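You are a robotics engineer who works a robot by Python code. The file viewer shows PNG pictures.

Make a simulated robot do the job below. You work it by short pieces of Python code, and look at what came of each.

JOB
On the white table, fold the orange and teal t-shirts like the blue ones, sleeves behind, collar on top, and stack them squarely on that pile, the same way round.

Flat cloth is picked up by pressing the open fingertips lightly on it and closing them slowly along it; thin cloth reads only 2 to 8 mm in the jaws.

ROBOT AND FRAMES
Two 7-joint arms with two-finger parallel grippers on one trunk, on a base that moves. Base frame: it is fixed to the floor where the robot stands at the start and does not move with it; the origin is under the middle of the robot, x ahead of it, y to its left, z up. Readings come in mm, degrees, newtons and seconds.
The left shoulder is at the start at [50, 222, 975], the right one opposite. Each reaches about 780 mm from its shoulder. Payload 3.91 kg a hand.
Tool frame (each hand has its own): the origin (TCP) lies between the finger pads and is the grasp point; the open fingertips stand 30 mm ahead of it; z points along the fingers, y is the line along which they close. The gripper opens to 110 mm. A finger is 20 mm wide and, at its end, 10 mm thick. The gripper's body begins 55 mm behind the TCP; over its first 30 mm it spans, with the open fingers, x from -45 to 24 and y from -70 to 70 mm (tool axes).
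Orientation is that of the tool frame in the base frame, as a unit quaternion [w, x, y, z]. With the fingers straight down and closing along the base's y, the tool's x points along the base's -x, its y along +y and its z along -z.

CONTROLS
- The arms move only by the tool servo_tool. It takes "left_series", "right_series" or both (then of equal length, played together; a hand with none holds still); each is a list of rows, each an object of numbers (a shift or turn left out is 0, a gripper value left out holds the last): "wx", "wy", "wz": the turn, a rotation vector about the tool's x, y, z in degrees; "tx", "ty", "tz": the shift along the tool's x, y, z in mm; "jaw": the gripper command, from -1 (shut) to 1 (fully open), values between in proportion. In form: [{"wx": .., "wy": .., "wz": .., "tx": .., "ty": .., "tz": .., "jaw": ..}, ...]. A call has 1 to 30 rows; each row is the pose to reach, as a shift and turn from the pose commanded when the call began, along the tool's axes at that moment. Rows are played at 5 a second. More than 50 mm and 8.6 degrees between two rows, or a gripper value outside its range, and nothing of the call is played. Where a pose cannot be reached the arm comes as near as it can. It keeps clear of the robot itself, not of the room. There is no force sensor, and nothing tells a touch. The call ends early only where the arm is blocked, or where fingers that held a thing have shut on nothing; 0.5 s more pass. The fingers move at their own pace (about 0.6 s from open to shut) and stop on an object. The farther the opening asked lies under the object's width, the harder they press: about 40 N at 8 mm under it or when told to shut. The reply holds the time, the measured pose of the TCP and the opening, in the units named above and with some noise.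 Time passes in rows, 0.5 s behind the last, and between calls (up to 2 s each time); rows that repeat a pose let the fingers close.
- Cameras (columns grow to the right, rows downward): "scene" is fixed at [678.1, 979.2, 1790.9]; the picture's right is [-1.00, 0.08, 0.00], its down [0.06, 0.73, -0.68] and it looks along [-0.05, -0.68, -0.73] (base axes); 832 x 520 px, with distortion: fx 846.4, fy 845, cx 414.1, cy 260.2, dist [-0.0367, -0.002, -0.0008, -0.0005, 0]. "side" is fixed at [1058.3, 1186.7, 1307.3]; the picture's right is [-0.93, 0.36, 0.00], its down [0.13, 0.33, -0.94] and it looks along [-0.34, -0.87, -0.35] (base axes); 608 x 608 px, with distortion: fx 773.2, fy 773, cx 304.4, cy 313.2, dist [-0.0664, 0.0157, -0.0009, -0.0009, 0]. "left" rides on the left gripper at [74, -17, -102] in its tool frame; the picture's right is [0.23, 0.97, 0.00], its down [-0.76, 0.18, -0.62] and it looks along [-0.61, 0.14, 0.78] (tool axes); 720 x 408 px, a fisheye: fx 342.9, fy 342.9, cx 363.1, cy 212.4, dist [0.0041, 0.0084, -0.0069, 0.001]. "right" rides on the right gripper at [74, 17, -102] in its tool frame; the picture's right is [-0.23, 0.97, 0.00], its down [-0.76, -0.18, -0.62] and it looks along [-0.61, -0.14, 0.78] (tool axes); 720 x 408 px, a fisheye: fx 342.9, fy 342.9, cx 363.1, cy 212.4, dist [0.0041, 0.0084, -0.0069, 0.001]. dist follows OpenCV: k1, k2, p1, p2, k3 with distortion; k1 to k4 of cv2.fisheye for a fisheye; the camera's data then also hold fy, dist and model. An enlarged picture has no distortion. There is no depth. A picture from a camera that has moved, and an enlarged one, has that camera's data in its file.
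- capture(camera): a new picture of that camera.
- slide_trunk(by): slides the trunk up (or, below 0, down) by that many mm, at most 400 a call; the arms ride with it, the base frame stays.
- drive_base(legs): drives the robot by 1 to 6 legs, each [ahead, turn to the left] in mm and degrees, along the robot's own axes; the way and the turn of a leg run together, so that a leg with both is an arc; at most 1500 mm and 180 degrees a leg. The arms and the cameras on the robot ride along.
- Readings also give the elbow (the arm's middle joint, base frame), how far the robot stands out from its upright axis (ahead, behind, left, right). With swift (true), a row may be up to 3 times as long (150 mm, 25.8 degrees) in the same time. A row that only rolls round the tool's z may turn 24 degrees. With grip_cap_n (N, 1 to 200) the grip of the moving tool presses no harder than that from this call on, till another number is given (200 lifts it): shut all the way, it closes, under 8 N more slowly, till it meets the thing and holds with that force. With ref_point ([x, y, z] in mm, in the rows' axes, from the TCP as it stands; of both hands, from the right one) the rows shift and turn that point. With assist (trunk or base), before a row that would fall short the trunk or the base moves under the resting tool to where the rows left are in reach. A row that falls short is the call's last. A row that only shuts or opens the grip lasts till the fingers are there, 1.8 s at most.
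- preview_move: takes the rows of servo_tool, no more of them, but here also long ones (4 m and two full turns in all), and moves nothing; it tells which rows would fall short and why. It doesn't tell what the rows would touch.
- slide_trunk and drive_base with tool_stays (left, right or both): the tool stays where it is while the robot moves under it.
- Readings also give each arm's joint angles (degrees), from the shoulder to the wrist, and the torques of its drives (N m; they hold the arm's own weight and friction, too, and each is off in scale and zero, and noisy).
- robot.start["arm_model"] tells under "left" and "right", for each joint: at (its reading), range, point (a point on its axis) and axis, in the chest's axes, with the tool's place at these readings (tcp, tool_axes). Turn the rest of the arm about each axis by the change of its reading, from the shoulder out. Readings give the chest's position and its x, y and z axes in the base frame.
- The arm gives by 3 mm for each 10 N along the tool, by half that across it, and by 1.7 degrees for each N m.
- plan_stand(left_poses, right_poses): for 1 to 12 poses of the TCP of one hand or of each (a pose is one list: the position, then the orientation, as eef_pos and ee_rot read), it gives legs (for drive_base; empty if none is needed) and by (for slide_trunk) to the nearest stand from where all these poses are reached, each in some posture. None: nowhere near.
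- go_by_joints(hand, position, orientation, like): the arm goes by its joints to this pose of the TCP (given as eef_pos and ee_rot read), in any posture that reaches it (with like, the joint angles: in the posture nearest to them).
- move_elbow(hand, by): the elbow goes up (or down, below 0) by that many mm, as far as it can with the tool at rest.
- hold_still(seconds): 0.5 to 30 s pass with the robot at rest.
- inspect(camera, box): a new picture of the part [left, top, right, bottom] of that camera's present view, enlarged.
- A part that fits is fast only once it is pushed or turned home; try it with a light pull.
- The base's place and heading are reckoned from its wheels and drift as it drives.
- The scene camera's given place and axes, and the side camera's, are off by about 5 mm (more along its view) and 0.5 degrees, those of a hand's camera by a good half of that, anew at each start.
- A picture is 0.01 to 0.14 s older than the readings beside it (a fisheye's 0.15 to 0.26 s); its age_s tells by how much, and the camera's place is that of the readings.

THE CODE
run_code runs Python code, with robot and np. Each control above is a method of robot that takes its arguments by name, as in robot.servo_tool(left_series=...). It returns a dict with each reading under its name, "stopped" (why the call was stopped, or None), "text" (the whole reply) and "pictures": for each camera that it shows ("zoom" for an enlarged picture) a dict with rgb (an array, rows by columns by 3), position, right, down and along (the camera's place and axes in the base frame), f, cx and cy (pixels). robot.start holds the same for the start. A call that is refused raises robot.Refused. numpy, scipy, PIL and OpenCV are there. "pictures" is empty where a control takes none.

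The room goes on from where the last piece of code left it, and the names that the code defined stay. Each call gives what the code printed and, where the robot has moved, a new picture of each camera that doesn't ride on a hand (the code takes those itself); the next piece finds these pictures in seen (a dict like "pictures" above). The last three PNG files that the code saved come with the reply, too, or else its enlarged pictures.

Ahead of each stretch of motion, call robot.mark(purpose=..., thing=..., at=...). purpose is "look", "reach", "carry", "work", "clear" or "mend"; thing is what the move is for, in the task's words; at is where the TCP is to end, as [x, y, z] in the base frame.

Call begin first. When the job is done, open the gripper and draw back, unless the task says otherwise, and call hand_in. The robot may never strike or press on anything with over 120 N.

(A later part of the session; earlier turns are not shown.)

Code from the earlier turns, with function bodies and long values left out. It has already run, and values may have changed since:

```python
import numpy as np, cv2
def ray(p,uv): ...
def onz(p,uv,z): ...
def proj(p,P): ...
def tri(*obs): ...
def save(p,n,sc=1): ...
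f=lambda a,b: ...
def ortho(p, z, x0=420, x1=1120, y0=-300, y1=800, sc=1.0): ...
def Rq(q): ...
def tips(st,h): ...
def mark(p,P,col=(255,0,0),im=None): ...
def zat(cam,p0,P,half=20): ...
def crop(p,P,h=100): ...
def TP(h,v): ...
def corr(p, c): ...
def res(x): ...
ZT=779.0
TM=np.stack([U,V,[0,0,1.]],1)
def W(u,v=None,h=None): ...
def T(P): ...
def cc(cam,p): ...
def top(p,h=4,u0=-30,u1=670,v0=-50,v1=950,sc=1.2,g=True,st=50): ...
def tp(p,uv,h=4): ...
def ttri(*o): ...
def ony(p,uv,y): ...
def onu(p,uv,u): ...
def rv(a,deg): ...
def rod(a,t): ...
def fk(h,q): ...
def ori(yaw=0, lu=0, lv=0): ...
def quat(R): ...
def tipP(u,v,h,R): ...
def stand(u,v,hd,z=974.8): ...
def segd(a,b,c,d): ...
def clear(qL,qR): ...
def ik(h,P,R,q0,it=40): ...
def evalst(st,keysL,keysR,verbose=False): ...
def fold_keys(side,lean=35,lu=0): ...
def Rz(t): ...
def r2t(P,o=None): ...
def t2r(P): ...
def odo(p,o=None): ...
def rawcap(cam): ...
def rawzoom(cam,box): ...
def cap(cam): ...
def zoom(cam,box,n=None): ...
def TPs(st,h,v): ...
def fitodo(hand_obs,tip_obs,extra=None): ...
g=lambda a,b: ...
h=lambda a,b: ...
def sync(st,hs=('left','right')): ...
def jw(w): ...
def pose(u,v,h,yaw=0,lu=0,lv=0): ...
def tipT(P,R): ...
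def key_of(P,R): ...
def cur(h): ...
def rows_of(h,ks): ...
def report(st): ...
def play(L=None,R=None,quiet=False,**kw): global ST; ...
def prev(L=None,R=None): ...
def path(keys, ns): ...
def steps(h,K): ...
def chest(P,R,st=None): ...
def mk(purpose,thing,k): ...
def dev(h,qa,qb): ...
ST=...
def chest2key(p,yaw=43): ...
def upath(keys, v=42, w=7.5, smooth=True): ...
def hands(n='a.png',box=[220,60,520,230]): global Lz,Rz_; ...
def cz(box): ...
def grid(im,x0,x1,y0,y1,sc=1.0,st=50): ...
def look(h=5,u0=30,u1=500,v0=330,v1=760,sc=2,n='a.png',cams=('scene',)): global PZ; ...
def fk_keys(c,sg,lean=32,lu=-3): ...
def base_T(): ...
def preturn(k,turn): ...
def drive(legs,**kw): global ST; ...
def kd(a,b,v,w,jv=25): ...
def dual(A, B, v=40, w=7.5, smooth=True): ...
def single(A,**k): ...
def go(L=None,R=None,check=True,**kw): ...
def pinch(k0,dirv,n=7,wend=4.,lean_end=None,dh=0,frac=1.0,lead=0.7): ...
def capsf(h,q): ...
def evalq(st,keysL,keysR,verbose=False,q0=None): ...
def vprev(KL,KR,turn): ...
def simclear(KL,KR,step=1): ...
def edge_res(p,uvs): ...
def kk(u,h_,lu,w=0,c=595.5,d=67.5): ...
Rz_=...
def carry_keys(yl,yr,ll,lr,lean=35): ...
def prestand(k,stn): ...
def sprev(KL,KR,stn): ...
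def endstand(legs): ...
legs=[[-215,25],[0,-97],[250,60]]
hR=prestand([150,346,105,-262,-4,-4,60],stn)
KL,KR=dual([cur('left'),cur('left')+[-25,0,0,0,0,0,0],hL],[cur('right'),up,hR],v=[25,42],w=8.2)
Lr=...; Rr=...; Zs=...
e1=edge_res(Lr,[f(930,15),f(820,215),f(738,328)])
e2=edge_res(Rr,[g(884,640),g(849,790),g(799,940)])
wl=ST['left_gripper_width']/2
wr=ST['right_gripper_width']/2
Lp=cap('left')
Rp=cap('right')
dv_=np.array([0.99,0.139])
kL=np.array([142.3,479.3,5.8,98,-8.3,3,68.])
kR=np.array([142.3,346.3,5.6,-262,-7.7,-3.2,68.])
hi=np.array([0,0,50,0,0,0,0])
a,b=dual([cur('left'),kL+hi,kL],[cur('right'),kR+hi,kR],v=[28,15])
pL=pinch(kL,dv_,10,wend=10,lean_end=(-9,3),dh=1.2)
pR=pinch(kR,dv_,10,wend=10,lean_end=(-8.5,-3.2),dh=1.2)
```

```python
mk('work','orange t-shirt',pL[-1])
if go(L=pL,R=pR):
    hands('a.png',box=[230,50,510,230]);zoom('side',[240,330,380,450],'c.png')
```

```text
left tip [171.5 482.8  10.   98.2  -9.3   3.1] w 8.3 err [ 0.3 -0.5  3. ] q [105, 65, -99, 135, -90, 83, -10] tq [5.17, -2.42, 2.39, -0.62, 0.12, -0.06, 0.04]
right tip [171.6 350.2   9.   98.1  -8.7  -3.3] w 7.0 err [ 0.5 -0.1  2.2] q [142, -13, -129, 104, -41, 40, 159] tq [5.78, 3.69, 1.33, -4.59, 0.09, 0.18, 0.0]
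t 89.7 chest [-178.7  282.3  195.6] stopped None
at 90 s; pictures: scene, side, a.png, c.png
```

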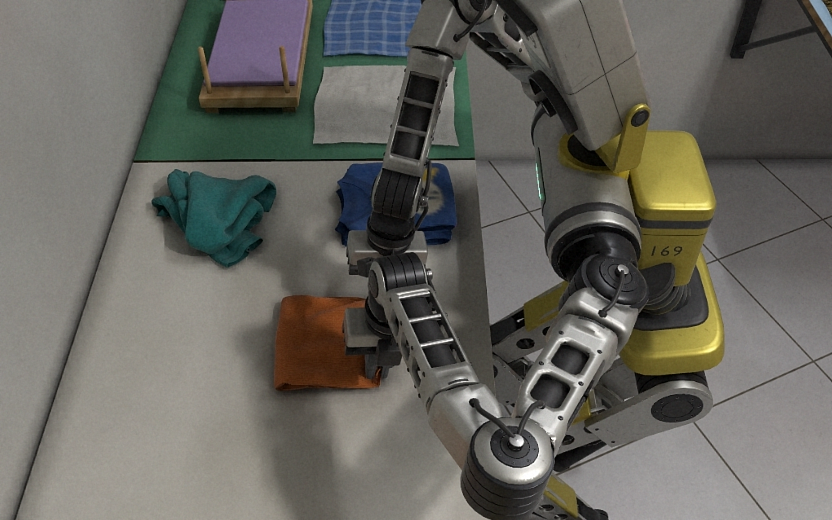

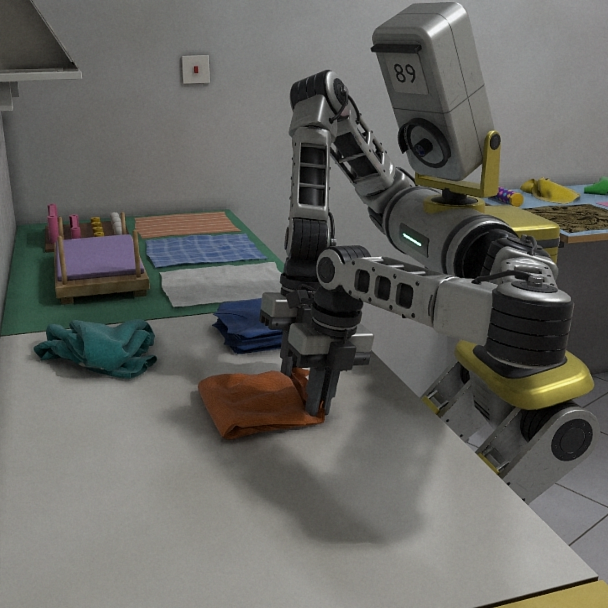

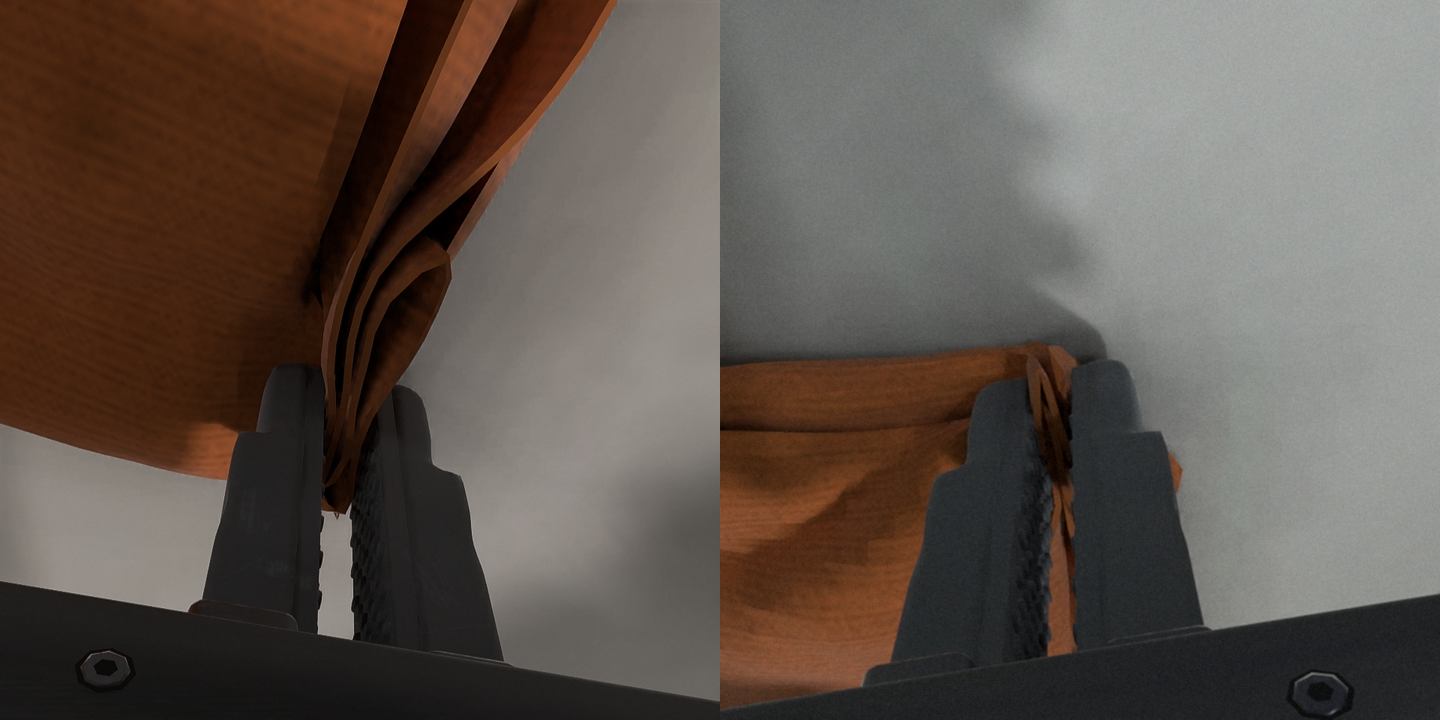

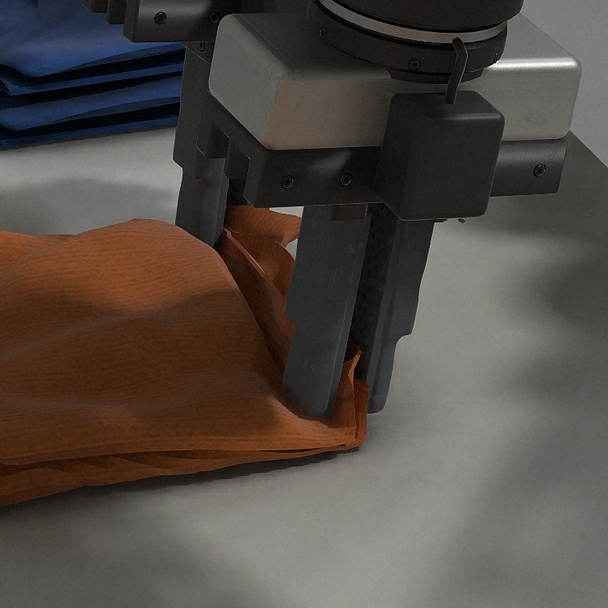

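```python
def k2(u,c,h_,lu,w=0,d=66.4,yl=98,yr=-262,ll=3.5,lr=-3.2): return [u,c+d,h_,yl,lu,ll,w],[u,c-d,h_,yr,lu,lr,w]
def go2(seq,v=30,w=7.5,**kw):
    KL,KR=dual([cur('left')]+[a for a,b in seq],[cur('right')]+[b for a,b in seq],v=v,w=w)
    sc=simclear(KL,KR,3);print(len(KL),'rows; clearance',min(c[0] for c in sc),min(c[1] for c in sc))
    if min(c[0] for c in sc)<5: return False
    return go(L=KL,R=KR,**kw)
seq=[k2(180,416.5,60,-6),k2(200,416,140,-2),k2(195,385,200,0),k2(125,240,220,0),k2(80,137,215,0)]
mk('carry','orange t-shirt',seq[-1][1])
if go2(seq,v=[18,24,26,28,22]):
    hands('a.png',box=[120,0,620,280]);Zs=zoom('side',[190,170,400,380],'c.png');Zc=zoom('scene',[300,60,520,270],'b.png')
```

```text
21 rows; clearance 17 130
left tip [ 79.6 203.  215.   98.   -0.2   3.4] w 7.4 err [-0.5 -0.5 -0. ] q [132, 5, -83, 95, -48, 92, 15] tq [7.97, 3.25, 4.17, -3.64, -0.04, -0.16, 0.0]
right tip [ 80.1  70.7 214.4  98.   -0.2  -3.1] w 6.1 err [-0.   0.1 -0.6] q [158, 56, -113, 122, -40, 99, 144] tq [4.5, -5.16, 2.64, -6.61, 0.02, 0.15, 0.07]
t 94.7 chest [-178.1  282.6  195.8] stopped None
at 96 s; pictures: scene, side, a.png, c.png, b.png
```

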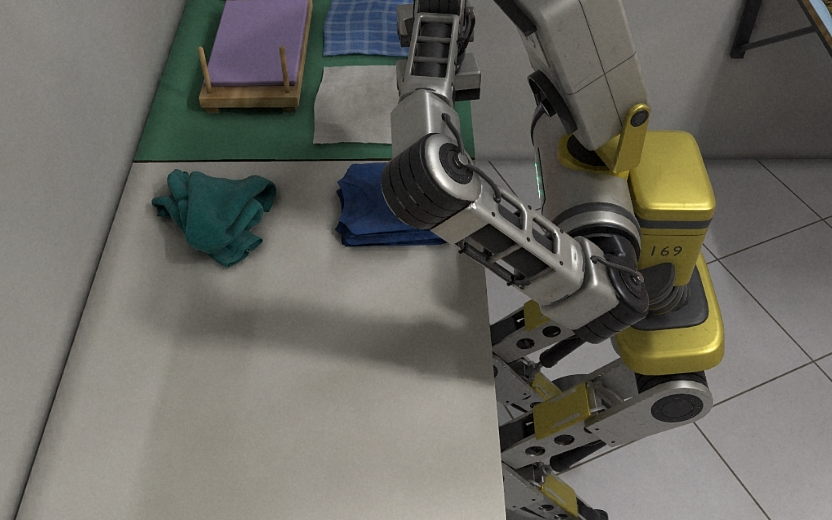

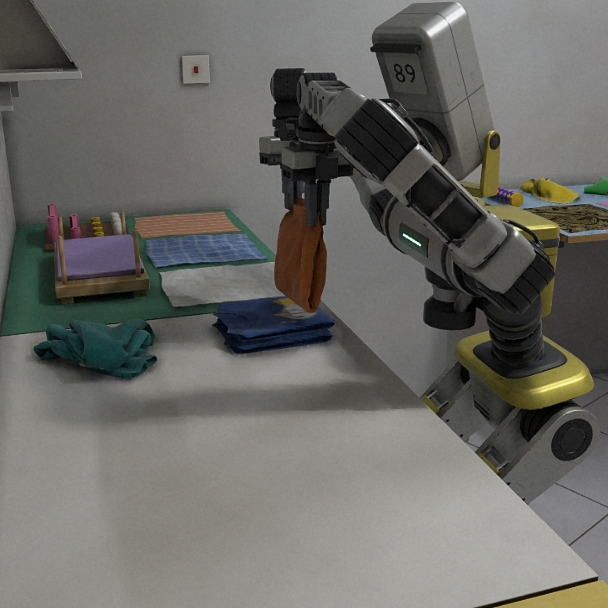

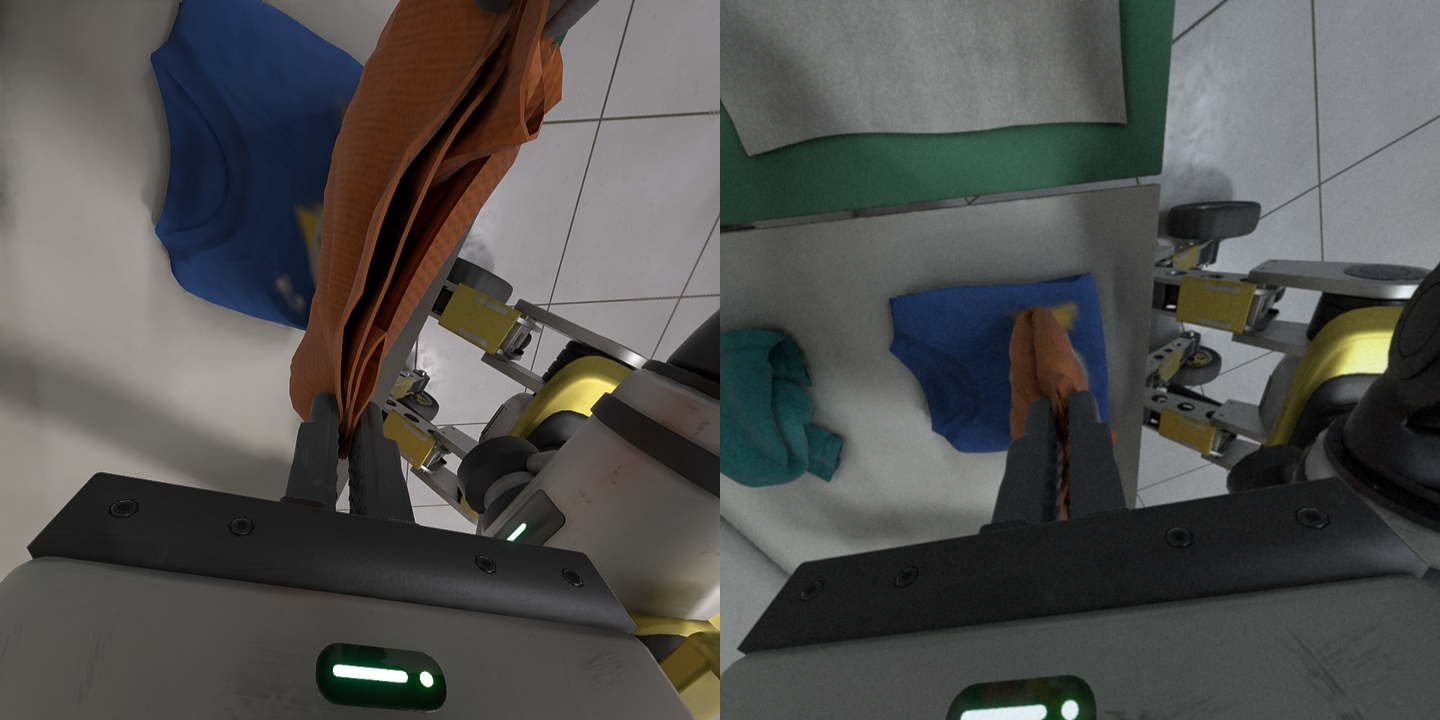

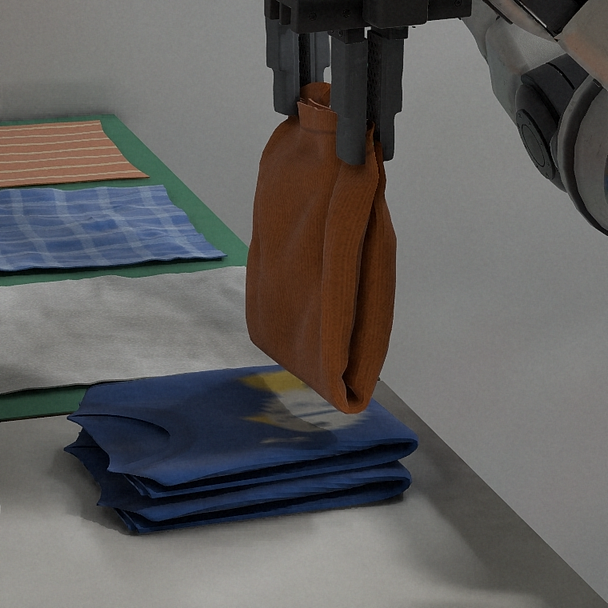

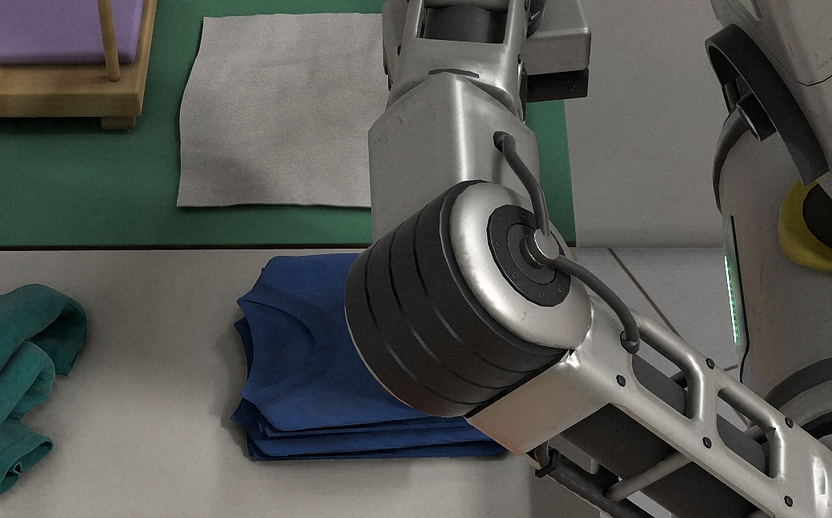

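```python
def onv(p,uv,v):
    d=ray(p,uv)[0]@TM;o=T(p['position']);return o+d*(v-o[1])/d[1]
print('near bottom',onv(Zs,(350,413),222),'far bottom',onv(Zs,(252,343),56))
print('far bottom tri',ttri((Zs,(252,343)),(Rz_,(320,310))))
print('A',tp(Rz_,(439,184),1),'collar R cam',tp(Rz_,(170,349),33.4),tp(Rz_,(212,430),31.3),'L cam',tp(Lz,(152,57),33.4),tp(Lz,(156,236),31.3))
save(np.hstack([top(Rz_,h=35,u0=0,u1=280,v0=0,v1=260,sc=2.5,st=10),top(Lz,h=35,u0=0,u1=280,v0=0,v1=260,sc=2.5,st=10)]),'a.png')
```

```text
near bottom [ 96.2 222.   65.1] far bottom [111.4  56.   58.1]
far bottom tri (array([105.4,  66. ,  60.6]), [8.3, 8.3])
A [[-0.4  3.   1. ]] collar R cam [[241.8  96.4  33.4]] [[235.5 188.   31.3]] L cam [[244.3  97.   33.4]] [[237.2 192.1  31.3]]
at 96 s; pictures: a.png
```

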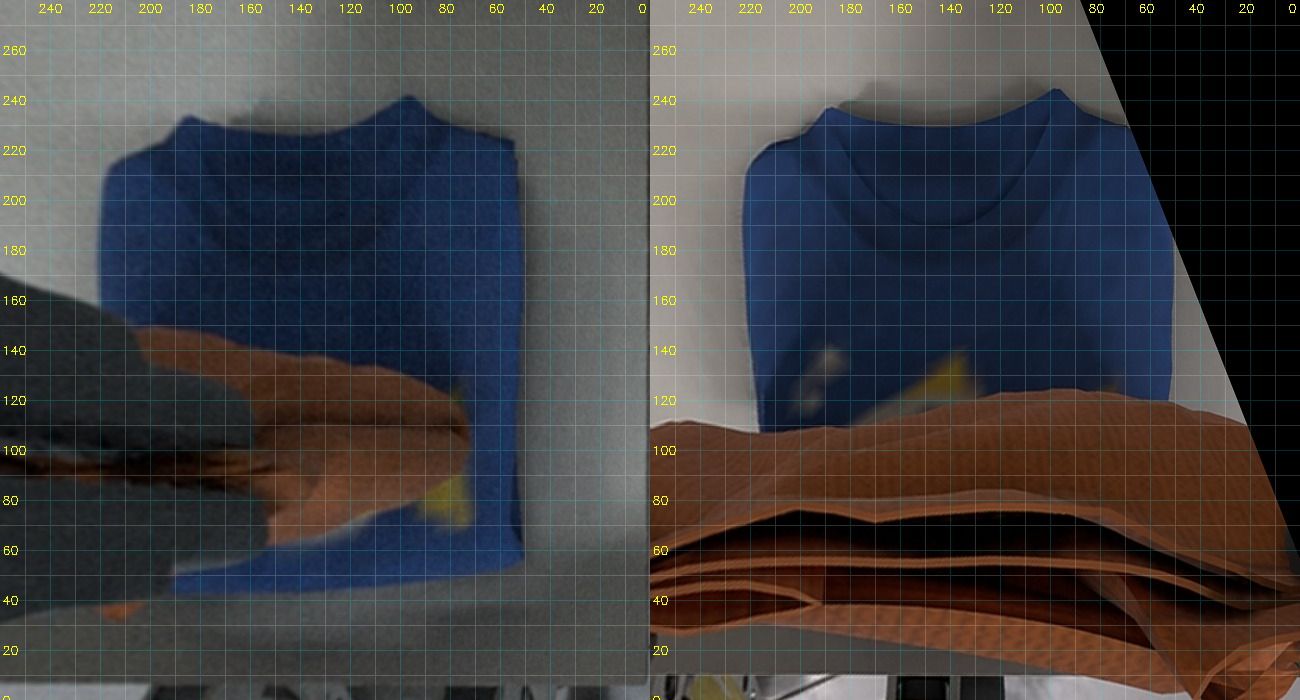

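```python
def k3(u,c,h_,lu,w=0,rot=2,**kw):
    a,b=k2(u,c,h_,lu,w,**kw);e=66.4*np.sin(np.radians(rot));a[0]-=e;b[0]+=e;a[3]+=rot;b[3]+=rot;return a,b
seq=[k3(50,134,204,10),k3(50,134,187,14),k3(88,134,178,20),k3(125,134,152,27)]
mk('carry','orange t-shirt',k3(188,134,72,38)[1])
if go2(seq,v=[14,10,14,16]):
    hands('a.png',box=[120,0,620,280]);Zs=zoom('side',[190,190,380,380],'c.png')
```

```text
11 rows; clearance 17 103
left tip [123.2 200.3 151.9 100.2  27.1   3.4] w 7.4 err [ 0.5 -0.2 -0.1] q [112, 3, -89, 79, -41, 97, 3] tq [11.64, 1.47, 5.09, -2.04, 0.45, -0.12, 0.08]
right tip [127.3  67.6 151.4  99.9  27.   -3.2] w 6.1 err [ 0.   0.  -0.6] q [136, 46, -120, 104, -37, 104, 130] tq [7.82, -3.06, 4.02, -4.51, 0.22, 0.3, -0.03]
t 98.4 chest [-178.3  282.5  196.1] stopped None
at 99 s; pictures: scene, side, a.png, c.png
```

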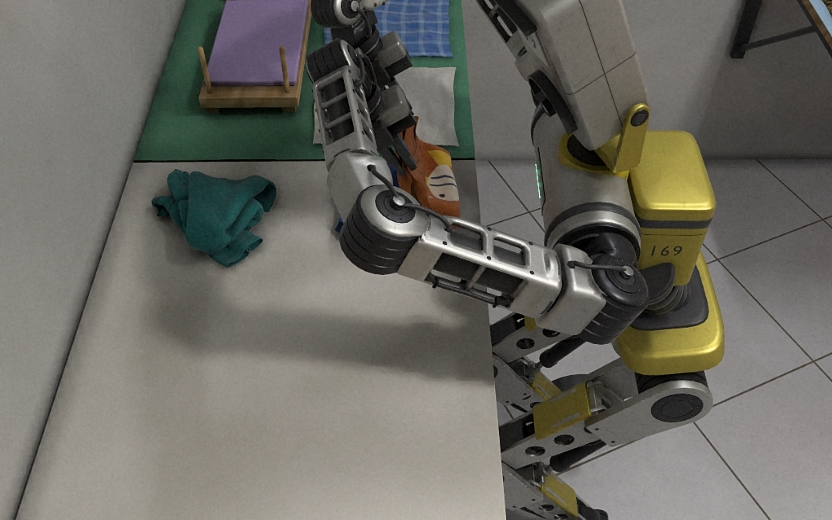

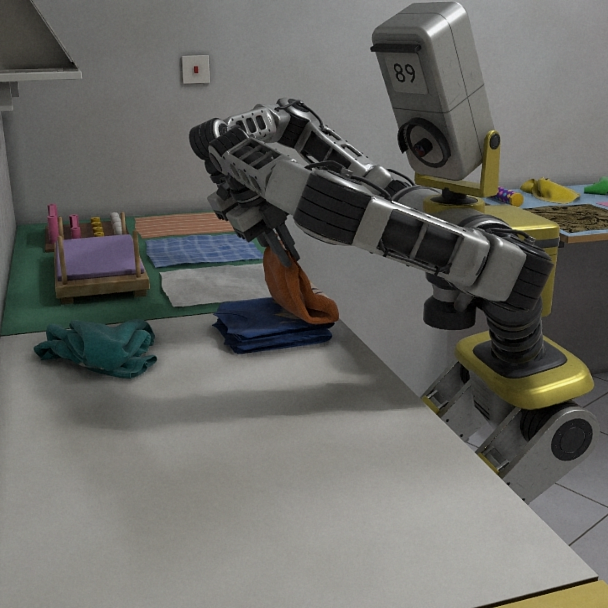

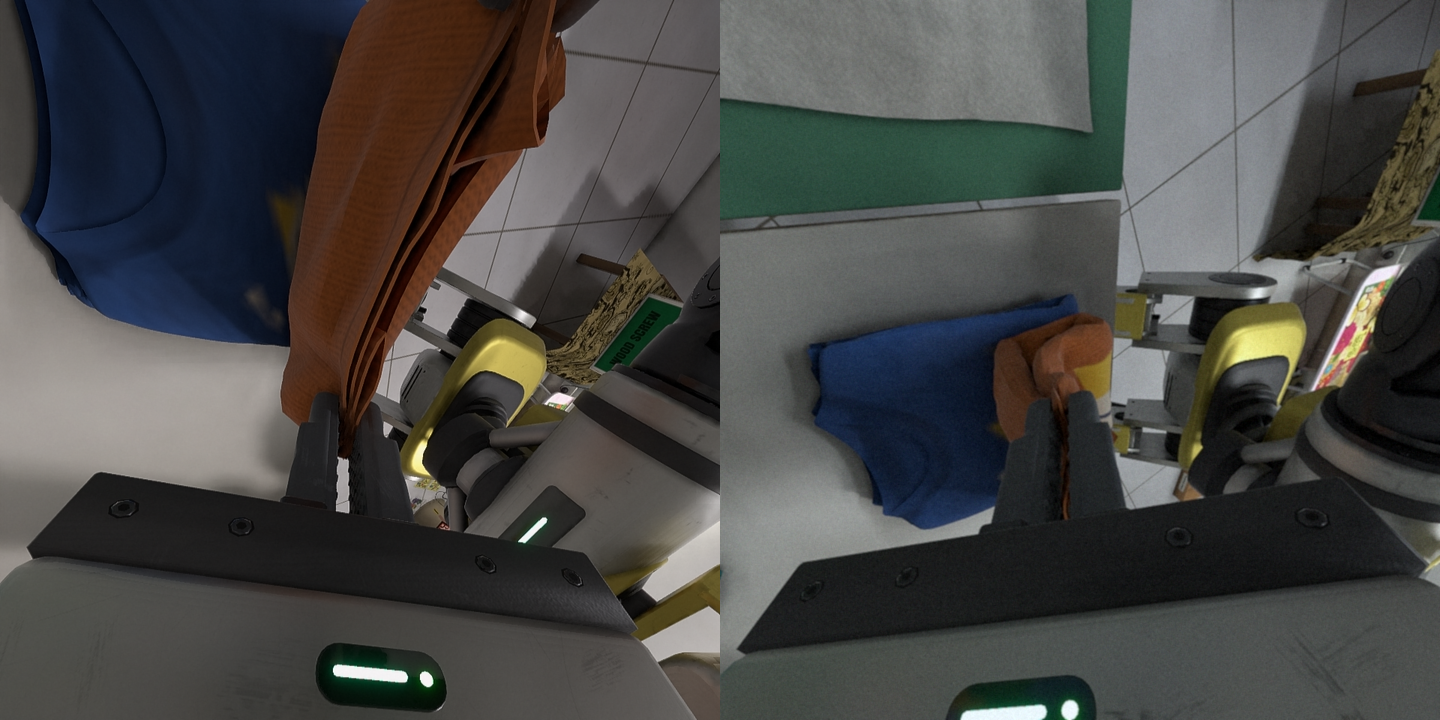

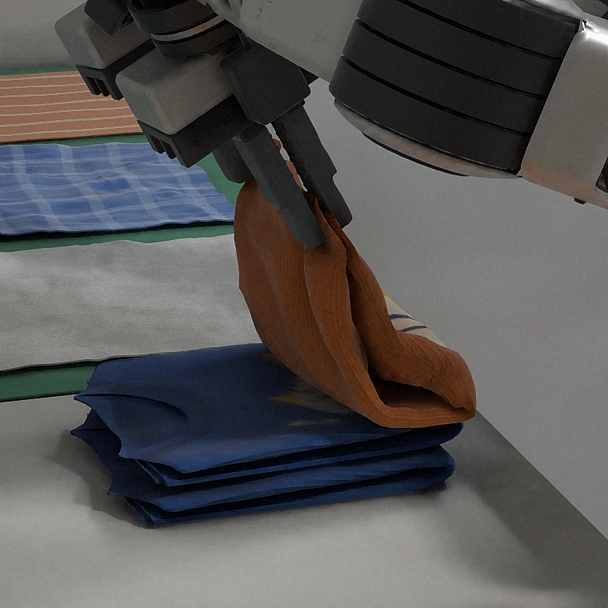

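```python
print(tp(Zs,[(474,419),(390,428)],40),tp(Zs,[(462,430)],31),onv(Zs,(476,410),225))
Zc=zoom('scene',[380,120,490,230],'b.png')
save(np.hstack([top(Rz_,h=45,u0=0,u1=200,v0=0,v1=200,sc=3,st=10),top(Zc,h=50,u0=0,u1=200,v0=0,v1=260,sc=3,st=10)]),'a.png')
```

```text
[[ 42.5 213.   40. ]
 [ 91.2 211.7  40. ]] [[ 46.7 205.1  31. ]] [ 45.8 225.   50.1]
at 99 s; pictures: b.png, a.png
```

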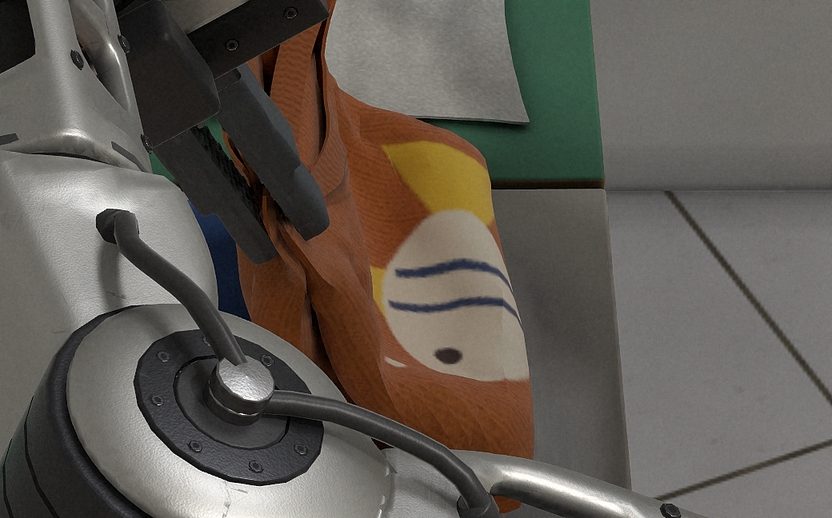

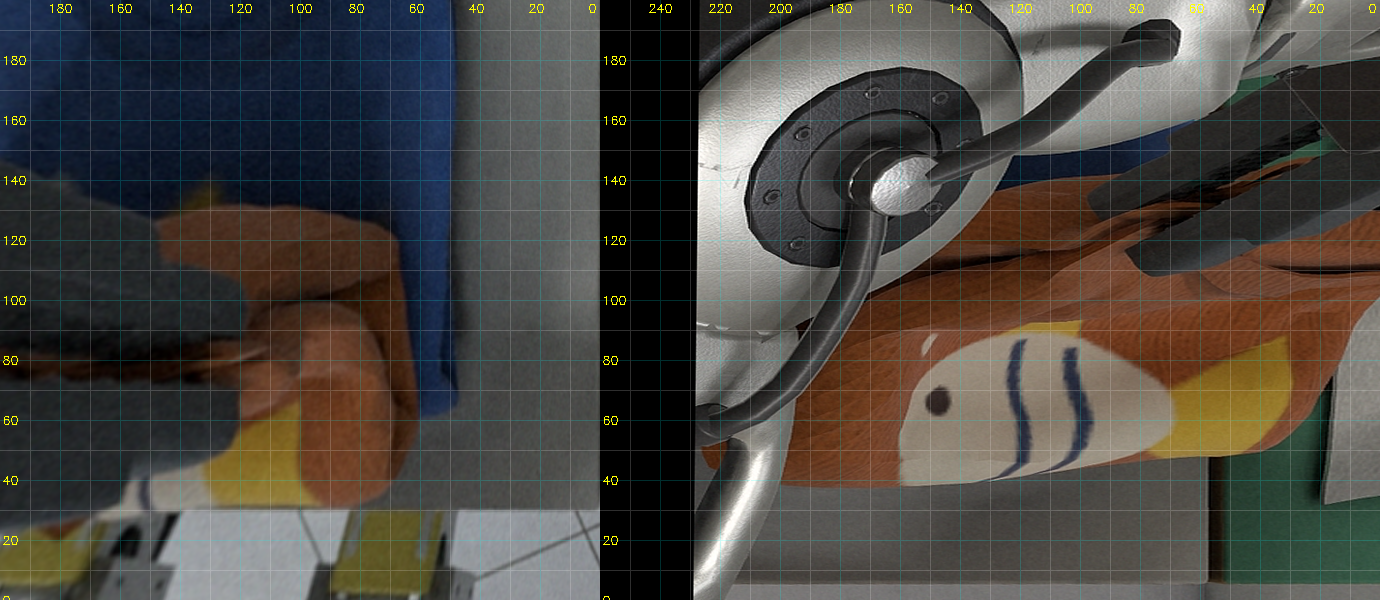

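```python
seq=[k3(164,133,112,34),k3(188,132,76,40)]
if go2(seq,v=[16,12]):
    hands('a.png',box=[120,0,620,280]);Zs=zoom('side',[190,220,360,380],'c.png');Zc=zoom('scene',[320,120,490,260],'b.png')
```

```text
9 rows; clearance 17 181
left tip [185.2 198.6  75.9 100.1  40.    3.4] w 7.4 err [-0.4  0.1 -0.1] q [98, -4, -94, 55, -43, 106, -13] tq [13.64, 0.69, 4.48, -0.73, 0.64, 0.07, 0.06]
right tip [190.6  65.9  75.7 100.1  40.   -3.3] w 6.1 err [ 0.2  0.3 -0.3] q [116, 34, -123, 82, -39, 107, 118] tq [9.72, -2.25, 4.31, -3.97, 0.25, 0.67, -0.02]
t 101.0 chest [-178.2  282.6  196.1] stopped None
at 102 s; pictures: scene, side, a.png, c.png, b.png
```

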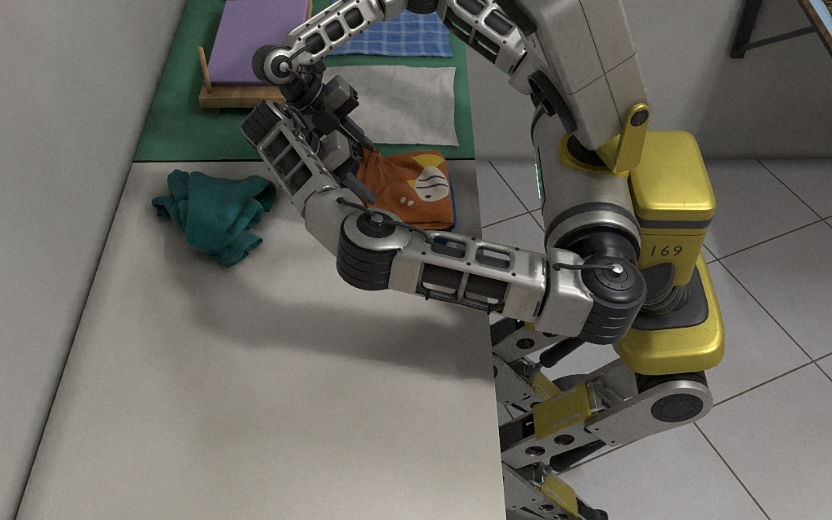

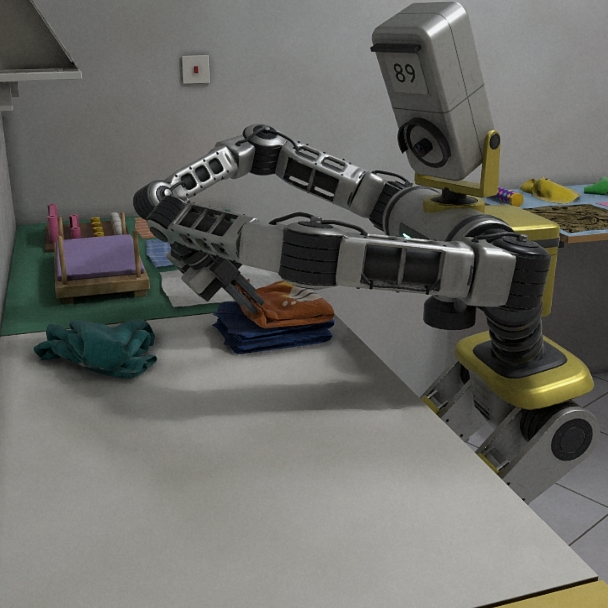

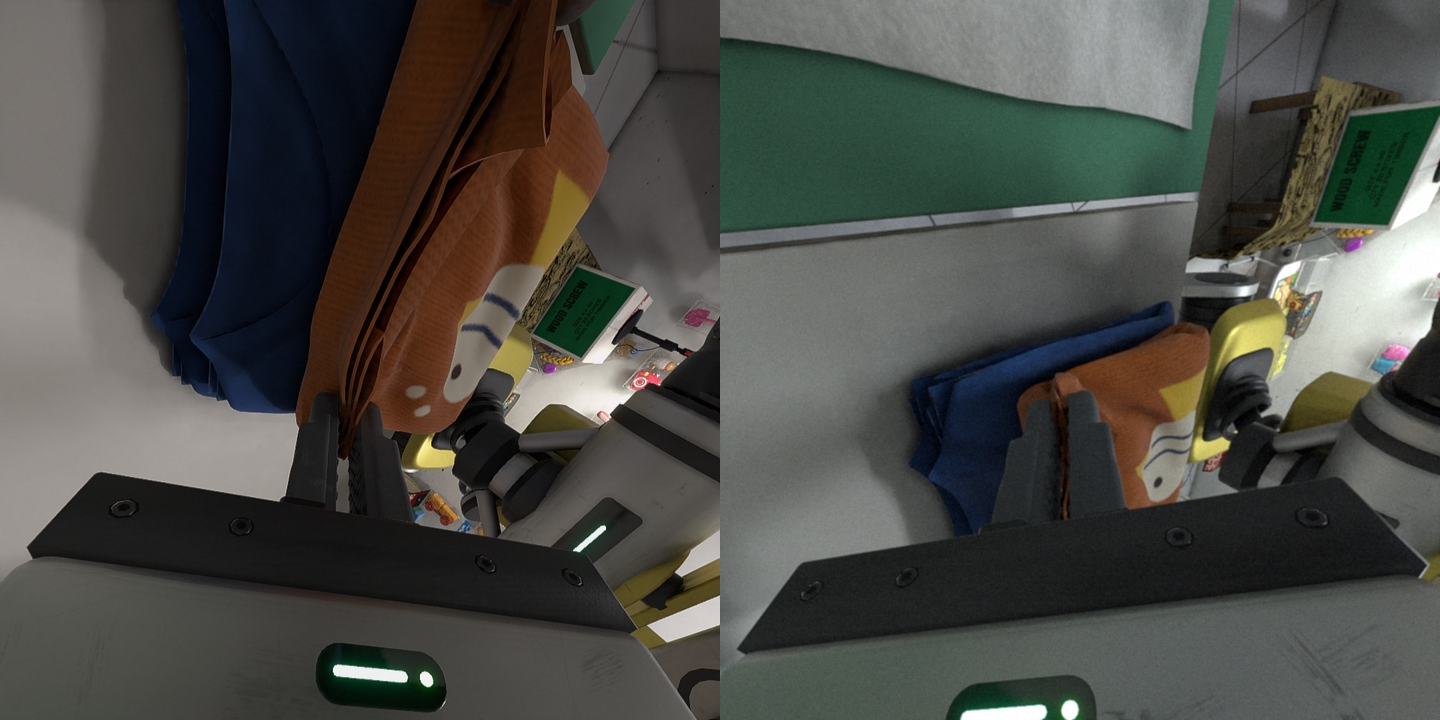

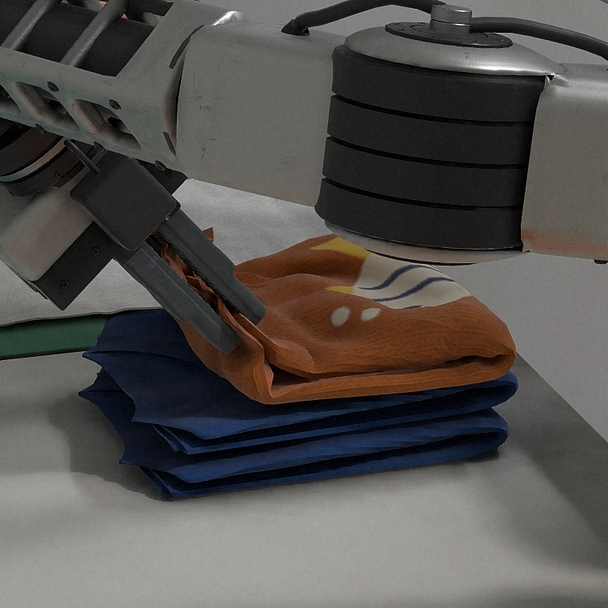

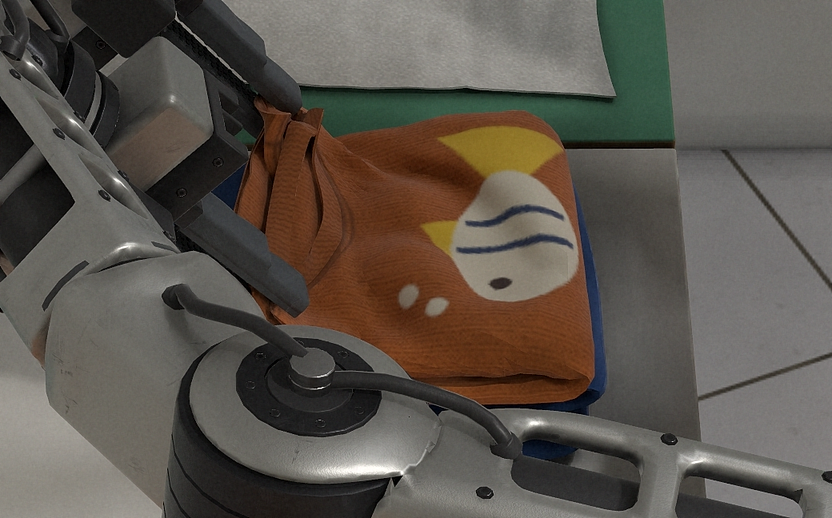

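```python
seq=[k3(191,132.5,71,42),k3(193,133,66,44),k3(193,133,66,44,16),k3(194,133,66,44,26)]
a,b=dual([seq[-1][0]]+[x[0] for x in(k3(218,133,67,40,28),k3(250,133,68,32,28),k3(264,133,85,22,30),k3(262,133,125,8,36,d=76))],
         [seq[-1][1]]+[x[1] for x in(k3(218,133,67,40,28),k3(250,133,68,32,28),k3(264,133,85,22,30),k3(262,133,125,8,36,d=76))],v=[12,14,18,25])
KL=np.vstack([[x[0] for x in seq],a]);KR=np.vstack([[x[1] for x in seq],b])
mk('clear','orange t-shirt',KR[-1])
if go(L=KL,R=KR):
    hands('a.png',box=[200,0,700,300]);Zs=zoom('side',[190,240,350,380],'c.png');Zc=zoom('scene',[320,130,480,260],'b.png')
```

```text
left tip [259.6 209.1 125.4  99.7   8.1   3.6] w 34.6 err [-0.   0.1  0.3] q [114, -1, -98, 63, -56, 94, -15] tq [12.15, 0.99, 4.51, -2.67, 0.24, 0.01, -0.01]
right tip [264.8  57.5 125.   99.9   8.   -3.2] w 34.2 err [0.5 0.5 0. ] q [129, 38, -121, 86, -53, 92, 118] tq [8.64, -3.35, 4.41, -4.88, 0.21, 0.32, -0.09]
t 114.6 chest [-178.1  282.5  195.2] stopped None
at 115 s; pictures: scene, side, a.png, c.png, b.png
```

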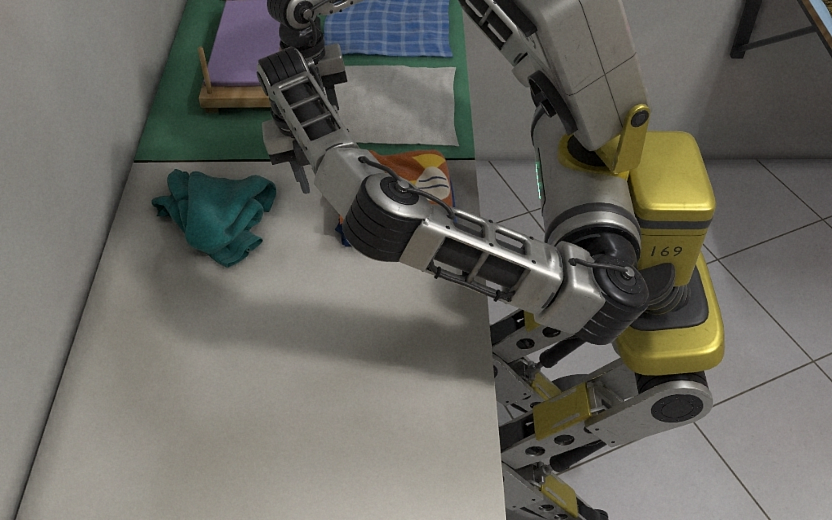

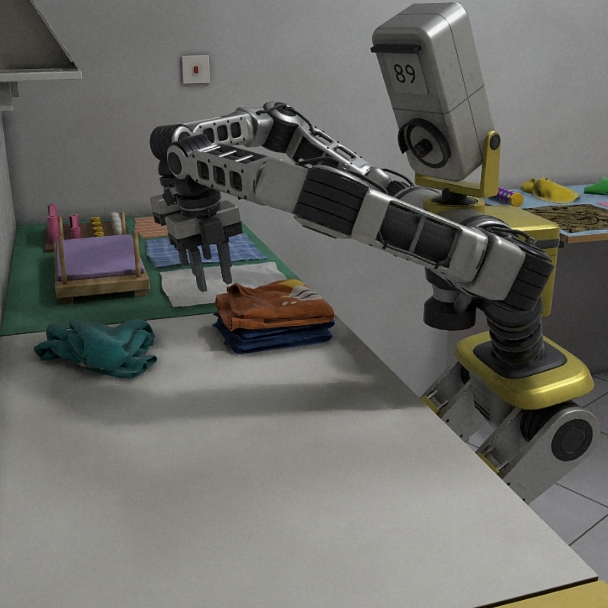

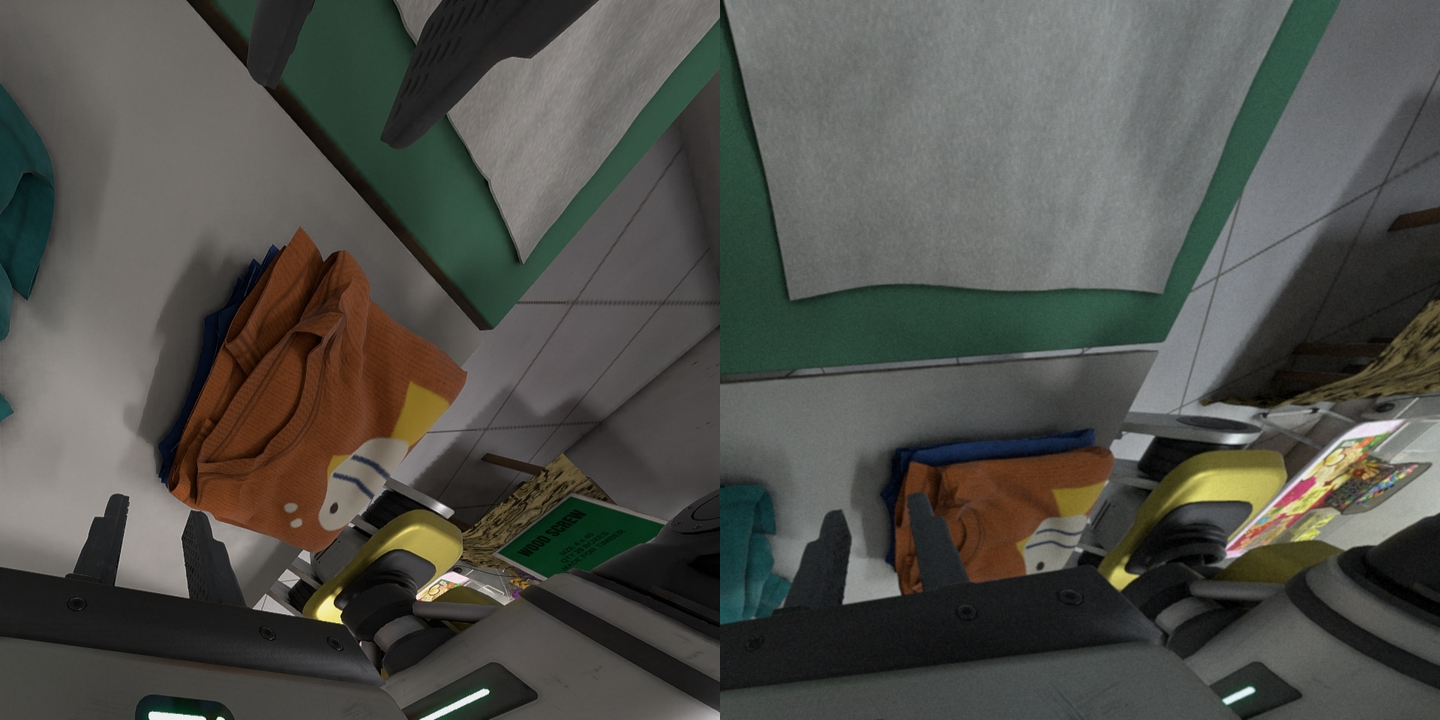

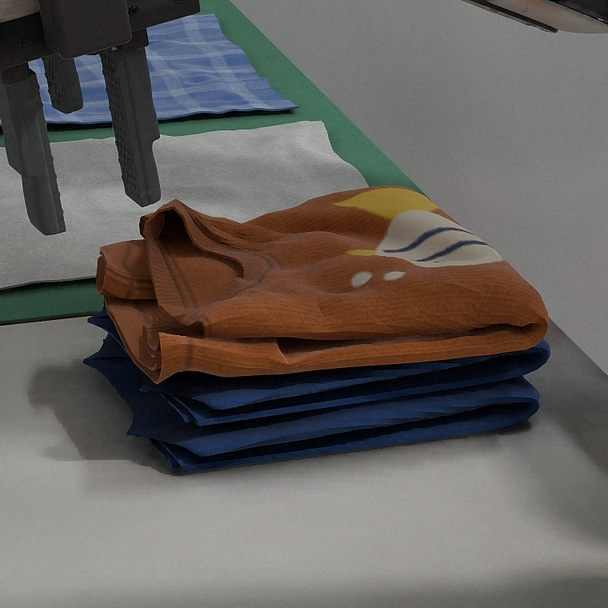

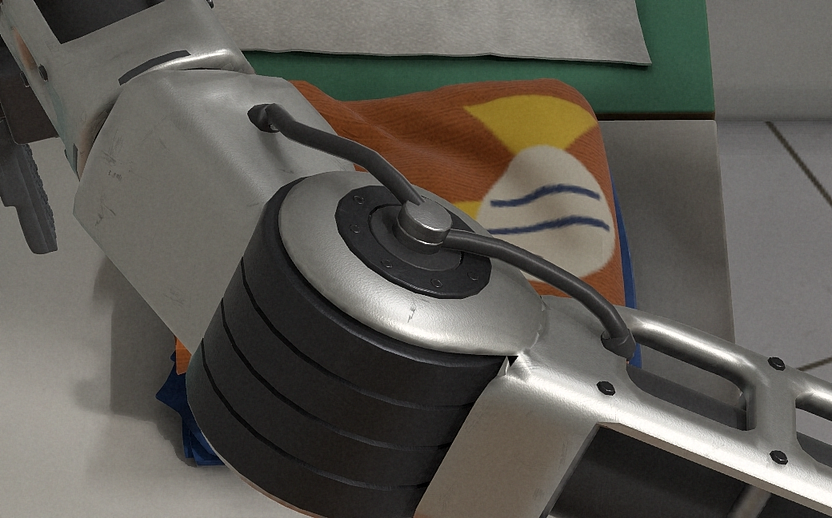

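```python
uv=proj(cap('left'),[W(u,v,60) for u in(150,260) for v in(45,230)]);print(uv)
Lz=zoom('left',[uv[:,0].min(),uv[:,1].min(),uv[:,0].max(),uv[:,1].max()],'a.png')
Zs=zoom('side',[205,270,275,340],'c.png')
uv=proj(cap('right'),[W(u,v,60) for u in(150,260) for v in(45,200)]);print(uv)
Rz_=zoom('right',[uv[:,0].min(),uv[:,1].min(),uv[:,0].max(),uv[:,1].max()],'b.png')
```

```text
[[ 585.5  -33.5]
 [ 467.7  177.1]
 [ 455.4 -130.9]
 [ 332.7  132.9]]
Traceback (most recent call last):
  File "code66", line 3, in <module>
    Lz=zoom('left',[uv[:,0].min(),uv[:,1].min(),uv[:,0].max(),uv[:,1].max()],'a.png')
  File "code17", line 17, in zoom
    p=rawzoom(cam,box);p=odo(p) if cam in('left','right') else p
  File "code17", line 13, in rawzoom
    def rawzoom(cam,box): return cc(cam,robot.inspect(camera=cam,box=[int(b) for b in box])['pictures']['zoom'])
                                        ~~~~~~~~~~~~~^^^^^^^^^^^^^^^^^^^^^^^^^^^^^^^^^^^^^^
Refused: -130 is not a number from 0 to 408
at 115 s; pictures: none, as the robot has not moved
```

```python
def zbox(cam,pts,n=None,pad=0):
    p=cap(cam);uv=proj(p,[W(*x) for x in pts]);H,Wd=p['rgb'].shape[:2]
    b=[np.clip(uv[:,0].min()-pad,0,Wd-20),np.clip(uv[:,1].min()-pad,0,H-20),np.clip(uv[:,0].max()+pad,20,Wd),np.clip(uv[:,1].max()+pad,20,H)]
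    return zoom(cam,b,n)
Lz=zoom('left',[335,10,545,190],'a.png')
Zs=zoom('side',[205,270,275,340],'c.png')
Rz_=zoom('right',[400,130,520,260],'b.png')
```

```text
at 115 s; pictures: a.png, c.png, b.png
```

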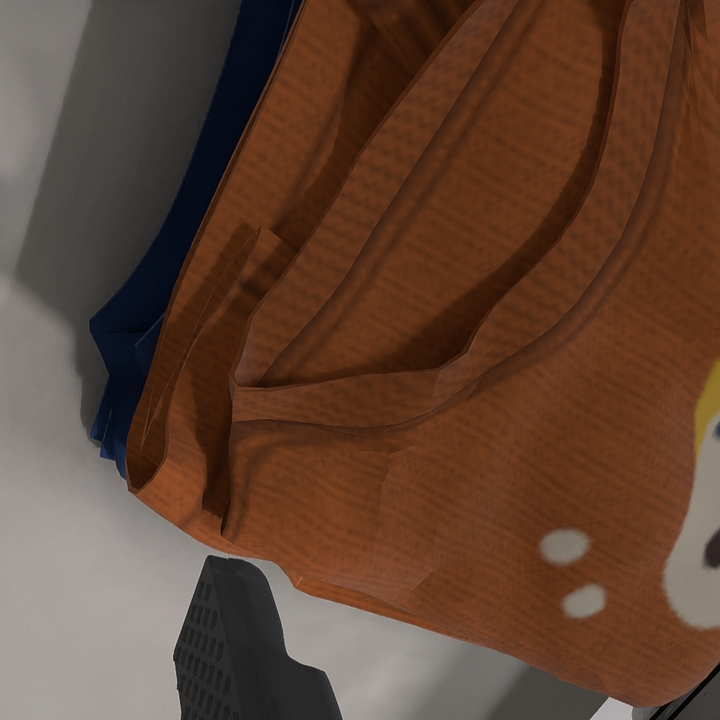

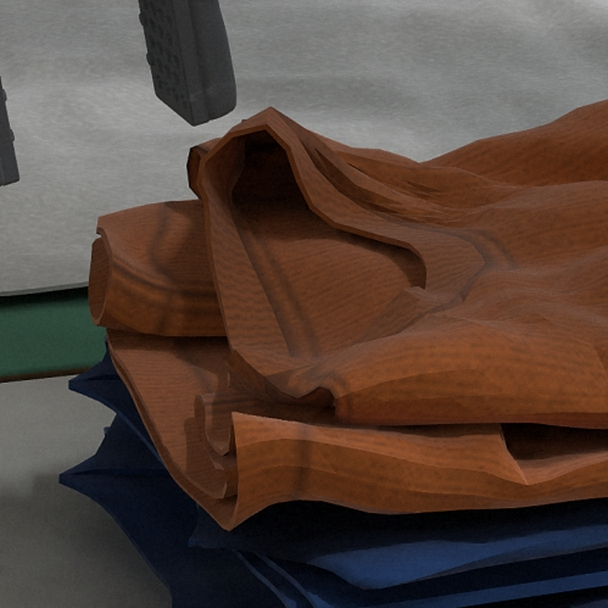

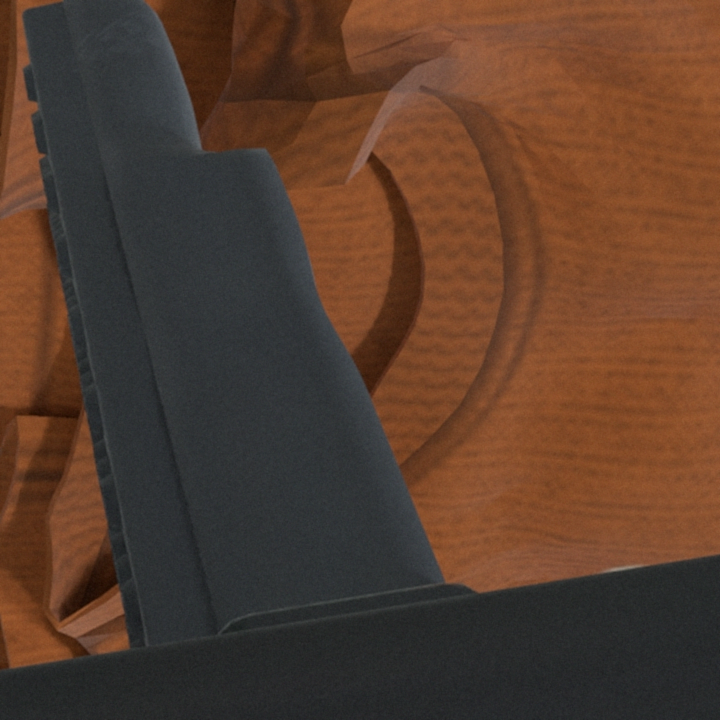

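```python
Lz2=zoom('left',[380,0,560,110],'a.png')
print('left collar tip',ttri((Zs,(290,398)),(Lz,(233,385))),'left shoulder',ttri((Zs,(333,408)),(Lz,(223,535))),'hem L',ttri((Zs,(232,412)),(Lz,(165,430))),ttri((Zs,(230,530)),(Lz,(130,490))))
for hh in(70,80,90):
    P=onz(Zs,[(272,107),(190,150),(100,218)],ZT+hh);print(hh,T(P).tolist(),proj(Lz2,P).round(0).tolist())
```

```text
left collar tip (array([219.3, 184.3,  58.7]), [2.9, 2.9]) left shoulder (array([213.3, 213.2,  68.2]), [1.1, 1.1]) hem L (array([232.5, 197.3,  62.7]), [1.4, 1.4]) (array([233.5, 216.8,  47.2]), [3.2, 3.2])
70 [[185.3680182263116, 30.625587991261707, 70.0], [208.92990964485804, 54.42441259042057, 70.0], [236.46955293496686, 92.9108810248772, 70.0]] [[936.0, -474.0], [674.0, -333.0], [341.0, -78.0]]
80 [[191.75623573218164, 60.63876795761363, 80.0], [214.80883520312233, 83.92317928172923, 80.0], [241.75320715790252, 121.57775998199406, 80.0]] [[776.0, -209.0], [534.0, -84.0], [231.0, 139.0]]
90 [[198.14445323805177, 90.65194792396557, 90.0], [220.68776076138676, 113.4219459730379, 90.0], [247.03686138083833, 150.2446389391107, 90.0]] [[629.0, 34.0], [406.0, 146.0], [127.0, 341.0]]
at 115 s; pictures: a.png
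```

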